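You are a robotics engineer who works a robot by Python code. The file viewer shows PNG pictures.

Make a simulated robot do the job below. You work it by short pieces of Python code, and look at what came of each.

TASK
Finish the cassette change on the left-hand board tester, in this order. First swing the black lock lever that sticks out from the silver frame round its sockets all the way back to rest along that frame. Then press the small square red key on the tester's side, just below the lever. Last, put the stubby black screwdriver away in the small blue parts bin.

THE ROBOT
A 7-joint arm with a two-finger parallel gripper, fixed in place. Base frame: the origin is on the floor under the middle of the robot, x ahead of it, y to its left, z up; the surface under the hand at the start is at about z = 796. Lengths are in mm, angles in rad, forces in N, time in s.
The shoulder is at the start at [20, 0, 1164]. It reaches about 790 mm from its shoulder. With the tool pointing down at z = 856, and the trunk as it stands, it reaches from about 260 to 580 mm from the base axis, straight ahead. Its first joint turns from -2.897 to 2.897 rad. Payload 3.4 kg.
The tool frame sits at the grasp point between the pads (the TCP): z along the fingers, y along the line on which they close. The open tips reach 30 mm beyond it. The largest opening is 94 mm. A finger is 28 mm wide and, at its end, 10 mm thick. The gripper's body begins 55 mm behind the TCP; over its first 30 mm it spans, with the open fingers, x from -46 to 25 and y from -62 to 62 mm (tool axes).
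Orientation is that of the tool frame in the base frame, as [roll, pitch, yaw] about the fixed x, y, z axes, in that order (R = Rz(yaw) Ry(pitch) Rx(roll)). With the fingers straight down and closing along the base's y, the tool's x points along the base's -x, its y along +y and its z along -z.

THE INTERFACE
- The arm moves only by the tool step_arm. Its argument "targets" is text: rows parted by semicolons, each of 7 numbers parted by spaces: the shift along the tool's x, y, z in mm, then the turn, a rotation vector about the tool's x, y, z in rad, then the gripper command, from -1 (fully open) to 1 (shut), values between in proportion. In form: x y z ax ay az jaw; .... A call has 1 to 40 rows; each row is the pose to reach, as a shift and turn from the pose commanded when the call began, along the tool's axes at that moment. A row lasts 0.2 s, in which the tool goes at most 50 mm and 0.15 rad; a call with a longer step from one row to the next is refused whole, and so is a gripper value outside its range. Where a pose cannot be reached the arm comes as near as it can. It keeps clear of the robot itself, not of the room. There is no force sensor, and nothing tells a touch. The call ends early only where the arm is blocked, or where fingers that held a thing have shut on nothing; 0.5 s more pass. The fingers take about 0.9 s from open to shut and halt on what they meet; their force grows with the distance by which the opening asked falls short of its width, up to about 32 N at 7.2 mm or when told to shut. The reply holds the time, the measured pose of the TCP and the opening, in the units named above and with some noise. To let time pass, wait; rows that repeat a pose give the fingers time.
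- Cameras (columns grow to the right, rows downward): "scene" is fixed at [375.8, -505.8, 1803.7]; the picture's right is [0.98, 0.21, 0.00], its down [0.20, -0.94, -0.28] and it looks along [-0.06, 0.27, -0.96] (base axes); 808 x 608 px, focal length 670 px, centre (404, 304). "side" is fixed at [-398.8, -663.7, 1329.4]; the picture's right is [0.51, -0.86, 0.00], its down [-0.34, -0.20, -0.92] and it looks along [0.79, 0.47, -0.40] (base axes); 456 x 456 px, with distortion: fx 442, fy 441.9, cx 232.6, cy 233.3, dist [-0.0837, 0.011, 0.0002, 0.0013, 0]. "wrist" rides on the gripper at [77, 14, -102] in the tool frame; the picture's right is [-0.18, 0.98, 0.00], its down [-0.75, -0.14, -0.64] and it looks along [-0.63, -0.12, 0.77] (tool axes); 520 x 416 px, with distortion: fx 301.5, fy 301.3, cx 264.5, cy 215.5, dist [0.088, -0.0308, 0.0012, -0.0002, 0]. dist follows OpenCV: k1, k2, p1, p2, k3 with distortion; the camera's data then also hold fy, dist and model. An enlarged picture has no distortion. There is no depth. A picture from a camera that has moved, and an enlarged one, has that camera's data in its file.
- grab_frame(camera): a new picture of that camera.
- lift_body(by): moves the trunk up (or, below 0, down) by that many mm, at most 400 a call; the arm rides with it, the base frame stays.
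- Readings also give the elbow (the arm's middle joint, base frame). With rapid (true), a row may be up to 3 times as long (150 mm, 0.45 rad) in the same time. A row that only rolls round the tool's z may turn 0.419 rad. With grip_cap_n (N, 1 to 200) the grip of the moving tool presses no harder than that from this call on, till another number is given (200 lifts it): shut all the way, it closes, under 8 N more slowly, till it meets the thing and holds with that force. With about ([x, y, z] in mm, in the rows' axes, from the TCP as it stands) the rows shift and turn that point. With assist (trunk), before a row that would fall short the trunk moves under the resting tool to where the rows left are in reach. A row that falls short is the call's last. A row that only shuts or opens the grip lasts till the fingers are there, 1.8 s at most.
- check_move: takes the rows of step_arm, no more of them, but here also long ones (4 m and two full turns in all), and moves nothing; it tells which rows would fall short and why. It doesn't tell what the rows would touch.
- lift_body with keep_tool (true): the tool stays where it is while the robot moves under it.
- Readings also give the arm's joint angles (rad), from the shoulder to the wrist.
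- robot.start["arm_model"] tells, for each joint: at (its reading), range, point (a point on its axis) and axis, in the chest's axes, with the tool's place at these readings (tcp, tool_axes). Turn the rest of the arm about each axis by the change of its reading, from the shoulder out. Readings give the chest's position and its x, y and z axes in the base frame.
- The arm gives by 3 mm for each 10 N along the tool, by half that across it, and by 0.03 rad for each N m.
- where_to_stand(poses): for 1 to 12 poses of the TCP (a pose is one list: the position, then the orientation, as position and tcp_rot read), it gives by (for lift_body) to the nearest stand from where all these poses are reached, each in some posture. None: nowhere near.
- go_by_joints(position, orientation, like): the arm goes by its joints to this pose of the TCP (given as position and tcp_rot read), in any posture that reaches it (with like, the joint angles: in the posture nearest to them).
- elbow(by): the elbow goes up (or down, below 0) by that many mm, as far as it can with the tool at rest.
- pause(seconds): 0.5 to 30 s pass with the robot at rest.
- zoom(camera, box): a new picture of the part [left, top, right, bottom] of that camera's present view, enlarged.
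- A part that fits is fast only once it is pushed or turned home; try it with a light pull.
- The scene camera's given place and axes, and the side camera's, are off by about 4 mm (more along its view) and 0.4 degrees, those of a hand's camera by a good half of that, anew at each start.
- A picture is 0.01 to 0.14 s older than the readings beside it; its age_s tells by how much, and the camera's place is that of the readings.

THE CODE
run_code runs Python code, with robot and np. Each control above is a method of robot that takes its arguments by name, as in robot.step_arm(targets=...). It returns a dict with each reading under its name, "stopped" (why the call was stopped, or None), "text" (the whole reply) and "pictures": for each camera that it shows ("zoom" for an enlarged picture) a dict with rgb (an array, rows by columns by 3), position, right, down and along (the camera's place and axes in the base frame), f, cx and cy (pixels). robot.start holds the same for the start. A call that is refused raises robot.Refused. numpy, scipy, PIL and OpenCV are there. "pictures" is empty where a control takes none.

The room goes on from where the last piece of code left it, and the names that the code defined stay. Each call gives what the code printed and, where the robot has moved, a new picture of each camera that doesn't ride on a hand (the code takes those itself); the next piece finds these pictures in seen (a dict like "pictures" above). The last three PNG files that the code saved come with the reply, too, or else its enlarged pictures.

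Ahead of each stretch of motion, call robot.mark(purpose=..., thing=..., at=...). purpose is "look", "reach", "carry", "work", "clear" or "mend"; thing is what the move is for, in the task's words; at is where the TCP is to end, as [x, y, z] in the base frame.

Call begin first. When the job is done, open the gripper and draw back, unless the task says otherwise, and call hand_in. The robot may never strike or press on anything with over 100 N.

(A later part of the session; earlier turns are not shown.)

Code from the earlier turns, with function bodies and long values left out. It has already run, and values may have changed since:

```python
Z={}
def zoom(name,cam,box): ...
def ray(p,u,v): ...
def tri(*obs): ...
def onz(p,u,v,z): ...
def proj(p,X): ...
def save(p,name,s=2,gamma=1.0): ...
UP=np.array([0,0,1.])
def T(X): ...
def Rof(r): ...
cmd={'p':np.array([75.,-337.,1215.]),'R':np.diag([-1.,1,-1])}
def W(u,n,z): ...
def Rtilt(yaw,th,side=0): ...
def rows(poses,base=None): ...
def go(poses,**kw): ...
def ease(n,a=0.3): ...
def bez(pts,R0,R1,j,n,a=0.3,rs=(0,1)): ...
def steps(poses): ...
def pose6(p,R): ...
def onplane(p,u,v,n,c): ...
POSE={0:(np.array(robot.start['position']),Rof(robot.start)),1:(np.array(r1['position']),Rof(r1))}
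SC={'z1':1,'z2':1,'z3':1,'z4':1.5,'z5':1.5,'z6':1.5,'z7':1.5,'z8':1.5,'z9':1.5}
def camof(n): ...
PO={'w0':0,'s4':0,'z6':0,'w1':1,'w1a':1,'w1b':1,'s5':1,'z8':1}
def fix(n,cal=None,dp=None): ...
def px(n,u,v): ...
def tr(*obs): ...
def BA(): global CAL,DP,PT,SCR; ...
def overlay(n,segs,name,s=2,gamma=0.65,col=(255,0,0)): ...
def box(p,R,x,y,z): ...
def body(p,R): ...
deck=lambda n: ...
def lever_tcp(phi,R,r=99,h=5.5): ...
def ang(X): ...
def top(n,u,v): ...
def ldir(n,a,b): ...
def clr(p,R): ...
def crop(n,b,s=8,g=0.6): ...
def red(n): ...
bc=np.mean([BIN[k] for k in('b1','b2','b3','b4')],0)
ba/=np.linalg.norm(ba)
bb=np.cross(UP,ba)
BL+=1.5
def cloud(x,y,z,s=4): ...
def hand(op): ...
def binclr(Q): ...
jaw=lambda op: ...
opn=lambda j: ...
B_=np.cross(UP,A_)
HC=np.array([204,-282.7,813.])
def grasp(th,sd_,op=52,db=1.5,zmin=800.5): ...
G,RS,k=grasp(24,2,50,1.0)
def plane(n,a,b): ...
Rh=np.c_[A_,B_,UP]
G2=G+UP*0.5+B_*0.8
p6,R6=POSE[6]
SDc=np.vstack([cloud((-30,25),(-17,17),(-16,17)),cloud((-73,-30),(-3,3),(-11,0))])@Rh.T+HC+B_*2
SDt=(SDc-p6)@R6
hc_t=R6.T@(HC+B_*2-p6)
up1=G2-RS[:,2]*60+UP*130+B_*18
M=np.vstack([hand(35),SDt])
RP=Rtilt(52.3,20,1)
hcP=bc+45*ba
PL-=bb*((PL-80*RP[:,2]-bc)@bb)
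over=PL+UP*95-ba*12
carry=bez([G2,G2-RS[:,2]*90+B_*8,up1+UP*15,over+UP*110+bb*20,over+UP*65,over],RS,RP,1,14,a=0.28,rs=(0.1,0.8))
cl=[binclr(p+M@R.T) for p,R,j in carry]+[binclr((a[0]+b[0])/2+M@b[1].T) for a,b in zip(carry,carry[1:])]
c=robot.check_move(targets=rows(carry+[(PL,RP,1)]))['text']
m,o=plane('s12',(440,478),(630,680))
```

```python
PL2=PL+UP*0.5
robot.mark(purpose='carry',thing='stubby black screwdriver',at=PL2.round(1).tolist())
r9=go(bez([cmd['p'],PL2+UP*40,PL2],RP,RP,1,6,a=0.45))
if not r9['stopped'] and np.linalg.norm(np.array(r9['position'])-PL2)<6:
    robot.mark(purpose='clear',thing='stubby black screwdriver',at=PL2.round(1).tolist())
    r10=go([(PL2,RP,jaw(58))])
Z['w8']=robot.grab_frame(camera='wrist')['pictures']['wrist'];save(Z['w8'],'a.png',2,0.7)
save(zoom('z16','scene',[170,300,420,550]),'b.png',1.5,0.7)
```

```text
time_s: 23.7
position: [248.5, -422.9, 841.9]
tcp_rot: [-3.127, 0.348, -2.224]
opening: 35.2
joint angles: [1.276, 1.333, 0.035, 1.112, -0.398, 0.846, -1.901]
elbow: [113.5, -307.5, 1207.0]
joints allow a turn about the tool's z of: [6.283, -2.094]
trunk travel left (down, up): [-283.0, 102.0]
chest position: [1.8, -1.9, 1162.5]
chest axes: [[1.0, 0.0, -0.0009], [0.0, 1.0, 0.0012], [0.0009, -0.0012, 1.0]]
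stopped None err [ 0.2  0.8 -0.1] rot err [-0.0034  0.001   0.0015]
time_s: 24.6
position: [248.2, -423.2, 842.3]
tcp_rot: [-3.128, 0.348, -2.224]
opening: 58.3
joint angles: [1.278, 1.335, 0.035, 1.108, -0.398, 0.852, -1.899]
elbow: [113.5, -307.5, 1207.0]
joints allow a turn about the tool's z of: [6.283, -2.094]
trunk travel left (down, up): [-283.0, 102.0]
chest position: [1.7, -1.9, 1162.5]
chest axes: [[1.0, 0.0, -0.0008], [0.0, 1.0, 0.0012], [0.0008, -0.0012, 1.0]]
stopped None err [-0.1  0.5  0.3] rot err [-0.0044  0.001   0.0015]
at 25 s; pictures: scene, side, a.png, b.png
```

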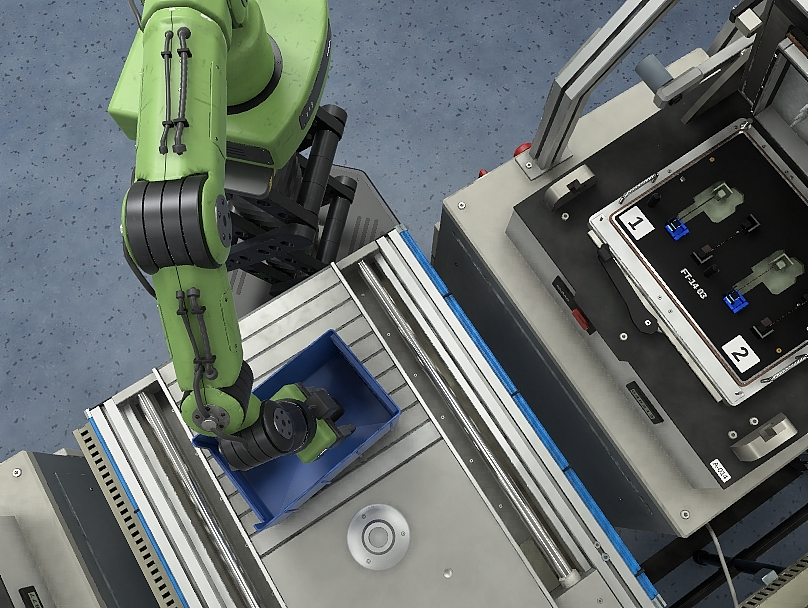

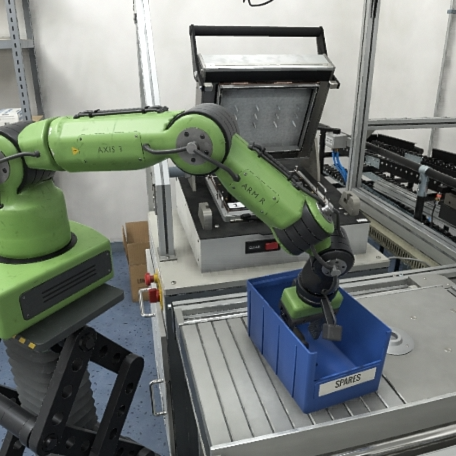

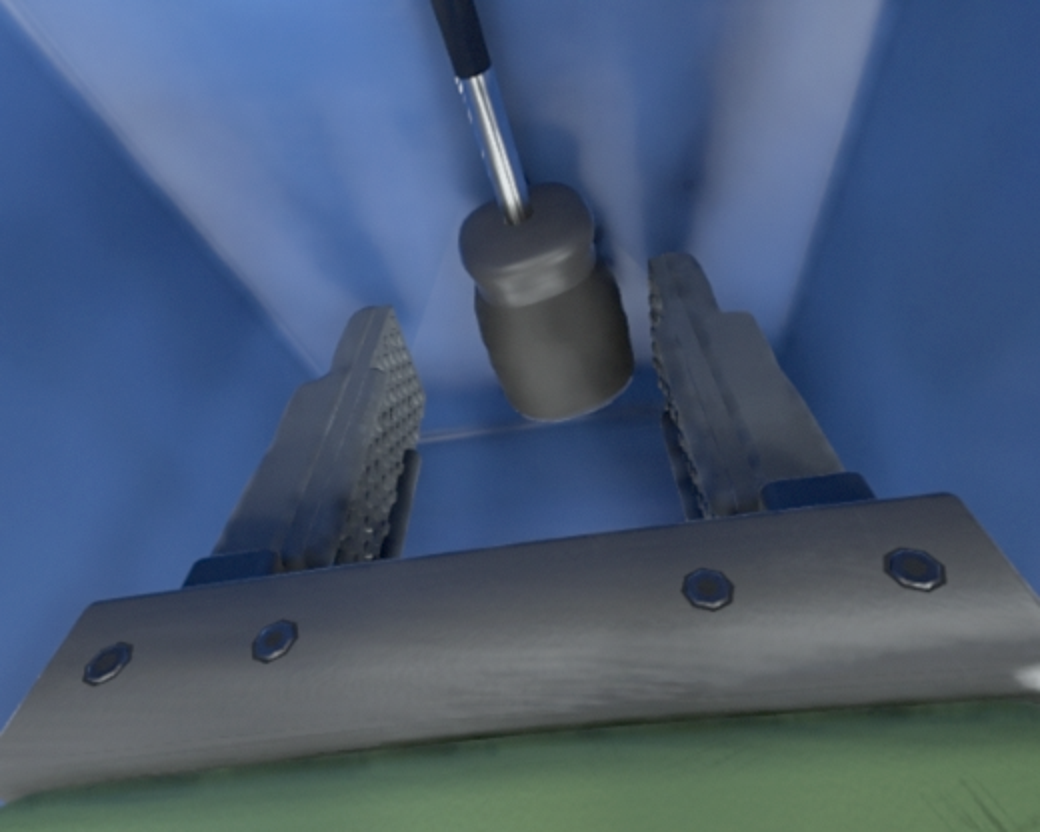

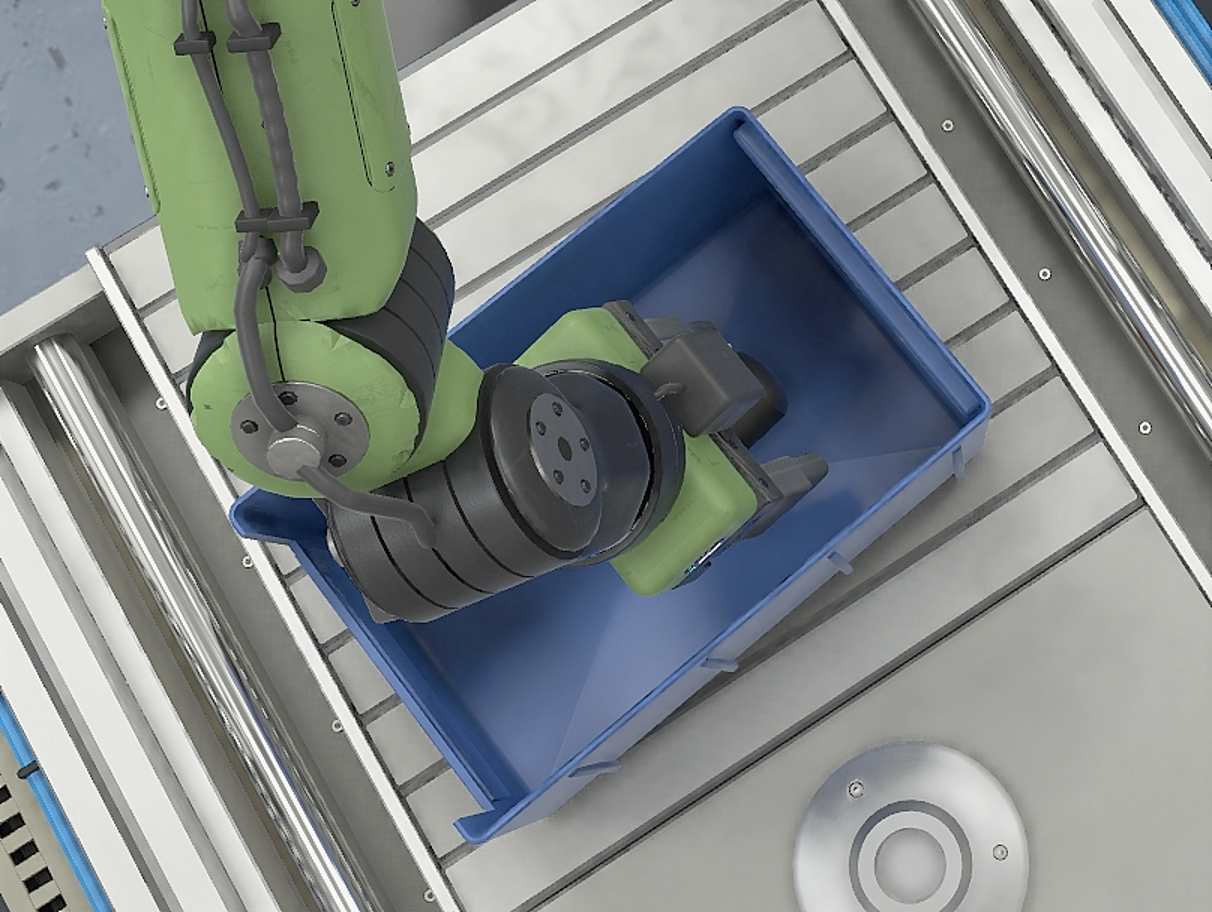

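```python
fin=np.array([185,-410,1060.])
out=bez([PL2,PL2+UP*110-ba*15,PL2+UP*175-ba*25,fin],RP,RP,lambda s:jaw(58) if s<0.55 else jaw(58+36*min(1,(s-0.5)/0.4)),8,a=0.35)
cl=[binclr(p+hand(opn(j))@R.T) for p,R,j in out];c=robot.check_move(targets=rows(out))['text'];print(np.array(cl),c,steps(out))
if 'every row' in c and min(cl)>14:
    robot.mark(purpose='clear',thing='small blue parts bin',at=fin.tolist())
    go(out)
save(zoom('z17','scene',[170,300,420,550]),'a.png',1.5,0.7)
save(zoom('z18','scene',[530,225,710,360]),'b.png',1.5,0.6)
save(zoom('s13','side',[200,170,340,275]),'c.png',2,0.7)
```

```text
[ 21.7  22.2  26.   29.   43.8  76.1  99.5 108. ] every row is in reach (np.float64(39.71618805785366), 5.025823180293541e-17)
time_s: 26.6
position: [184.6, -408.5, 1060.0]
tcp_rot: [-3.128, 0.346, -2.228]
opening: 94.1
joint angles: [1.459, 0.789, 0.134, 1.396, -0.44, 1.138, -1.88]
elbow: [54.2, -247.3, 1366.8]
joints allow a turn about the tool's z of: [6.109, -1.745]
trunk travel left (down, up): [-283.0, 102.0]
chest position: [0.1, -0.3, 1163.3]
chest axes: [[1.0, 0.0, -0.0002], [0.0, 1.0, 0.0008], [0.0002, -0.0008, 1.0]]
stopped None err [-0.4  1.5  0. ] rot err [-0.0031  0.0031  0.0052]
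at 27 s; pictures: scene, side, a.png, b.png, c.png
```

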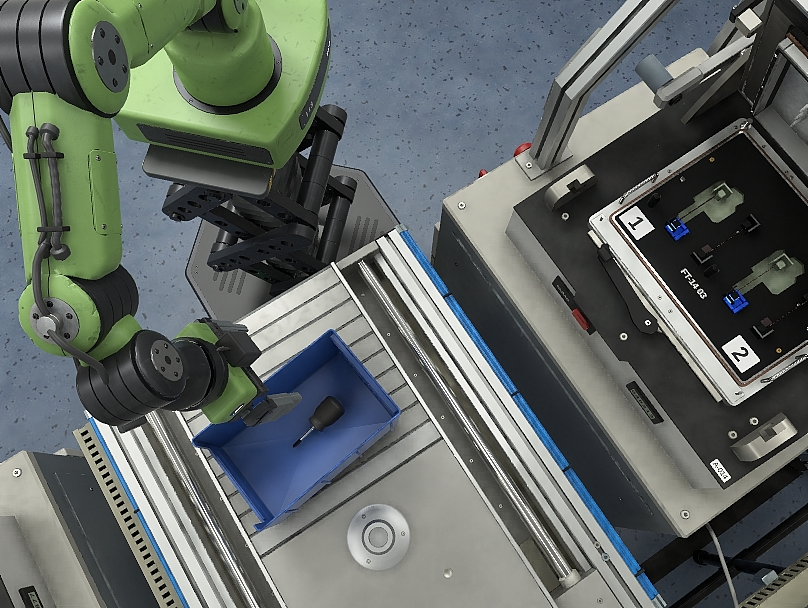

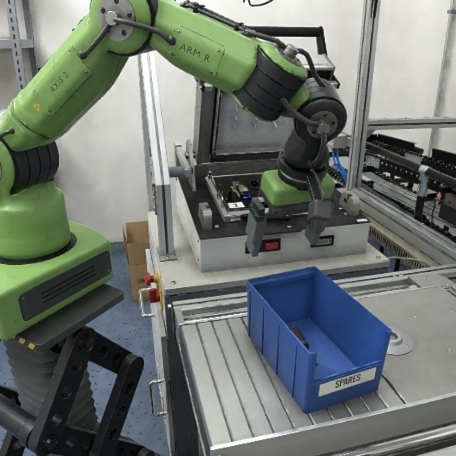

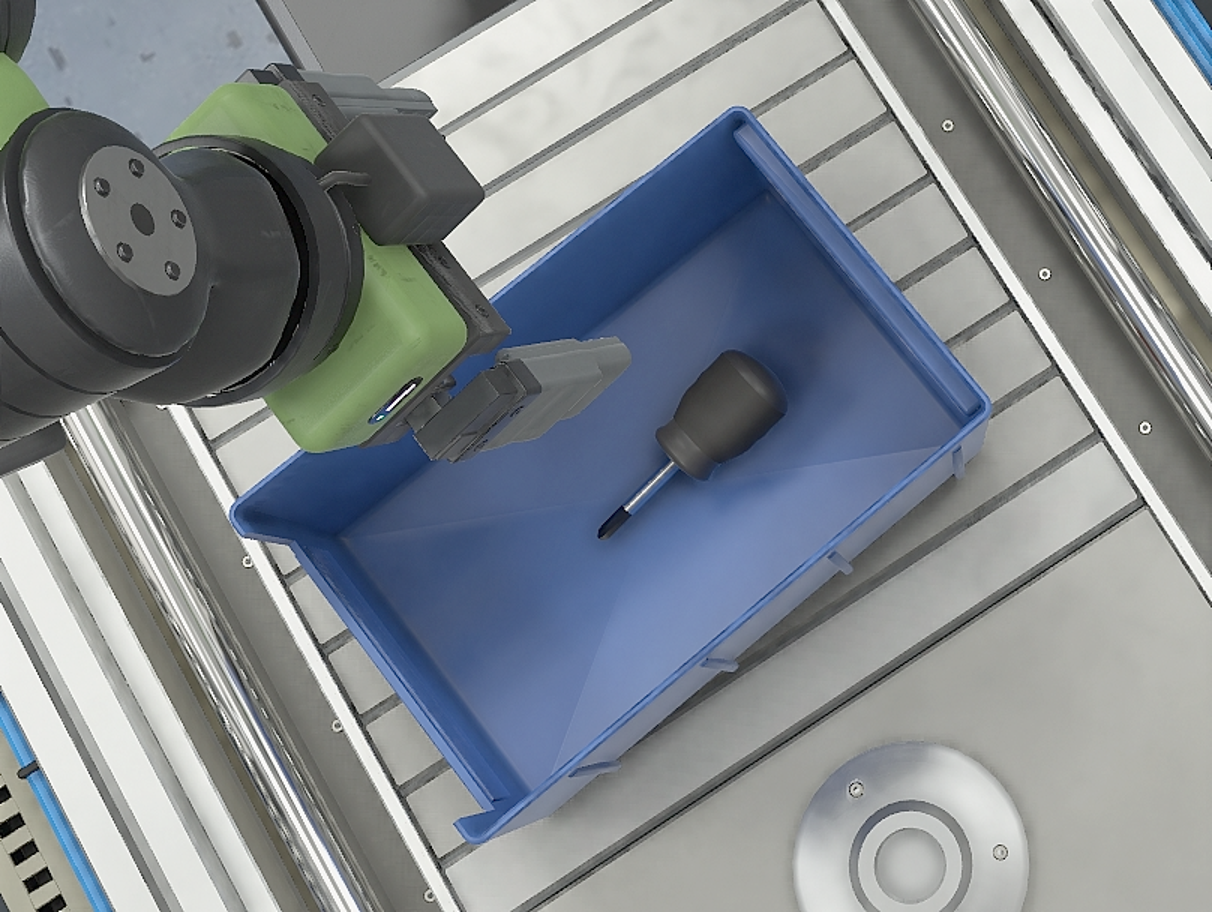

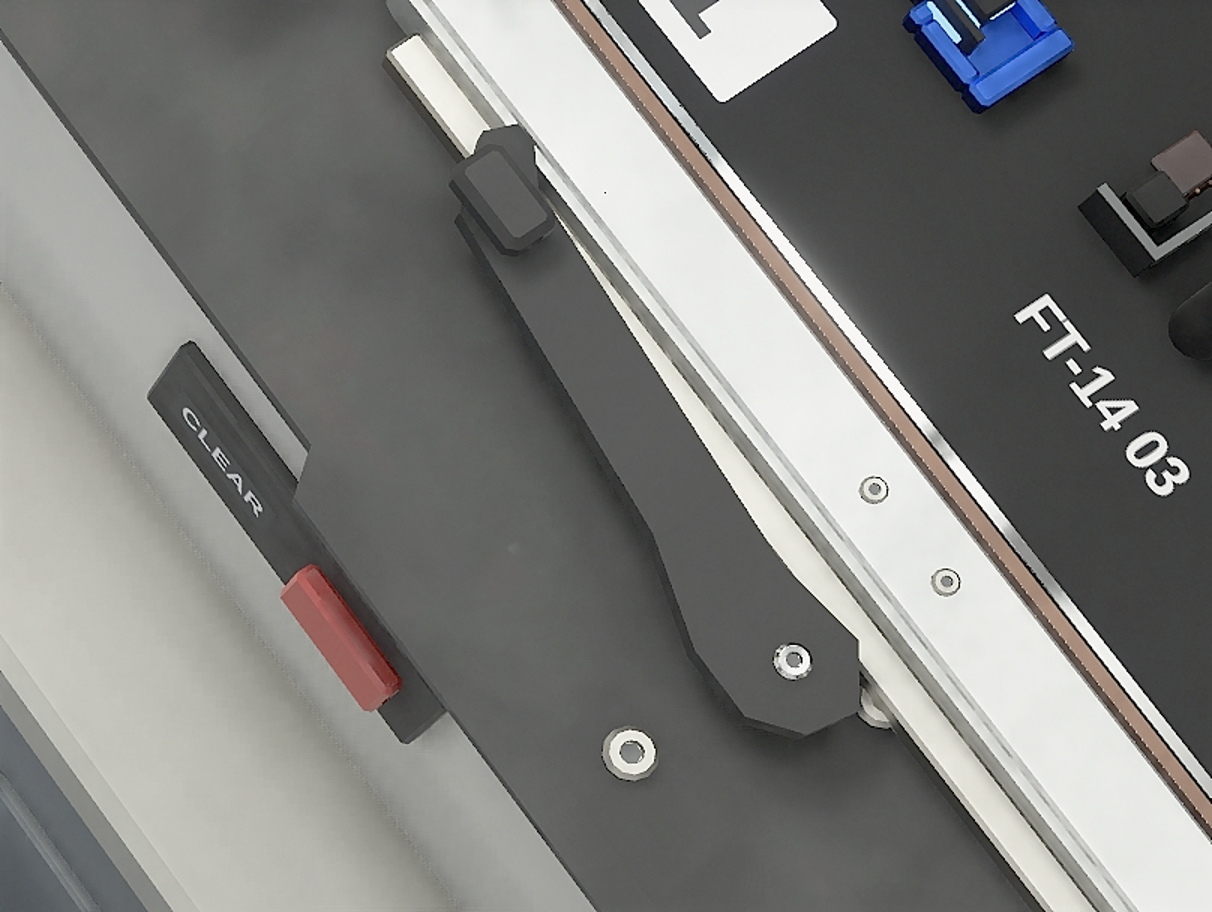

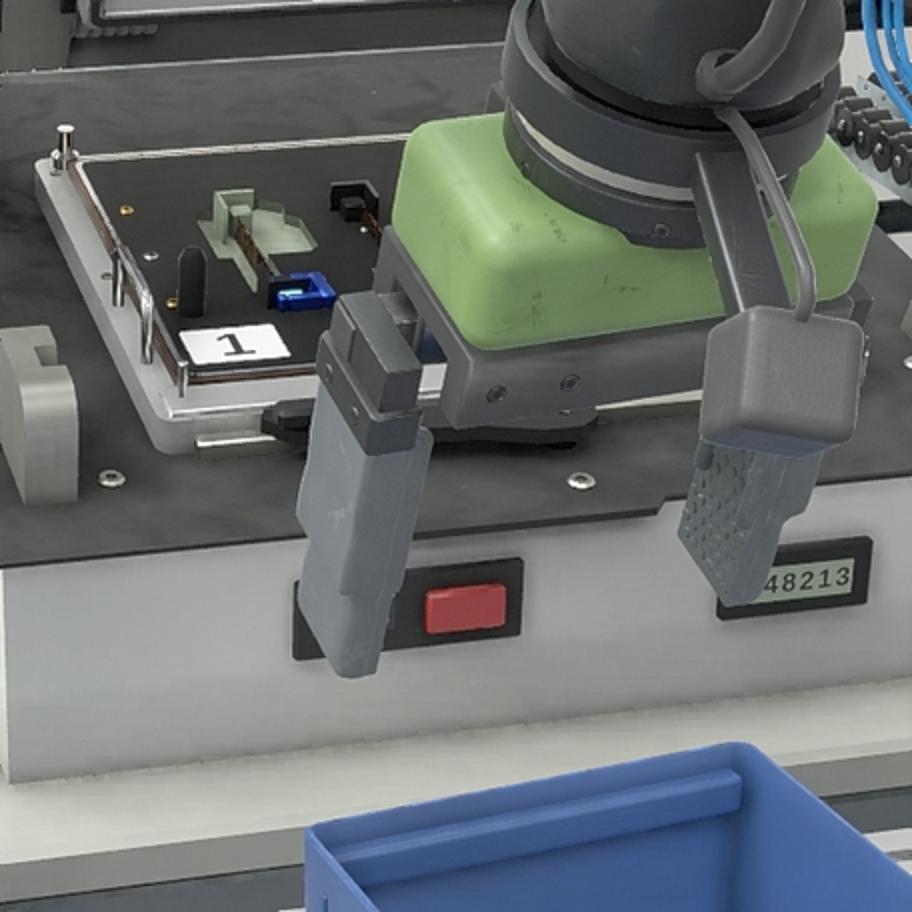

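Request:
hand_in()

```text
Handed in.
```

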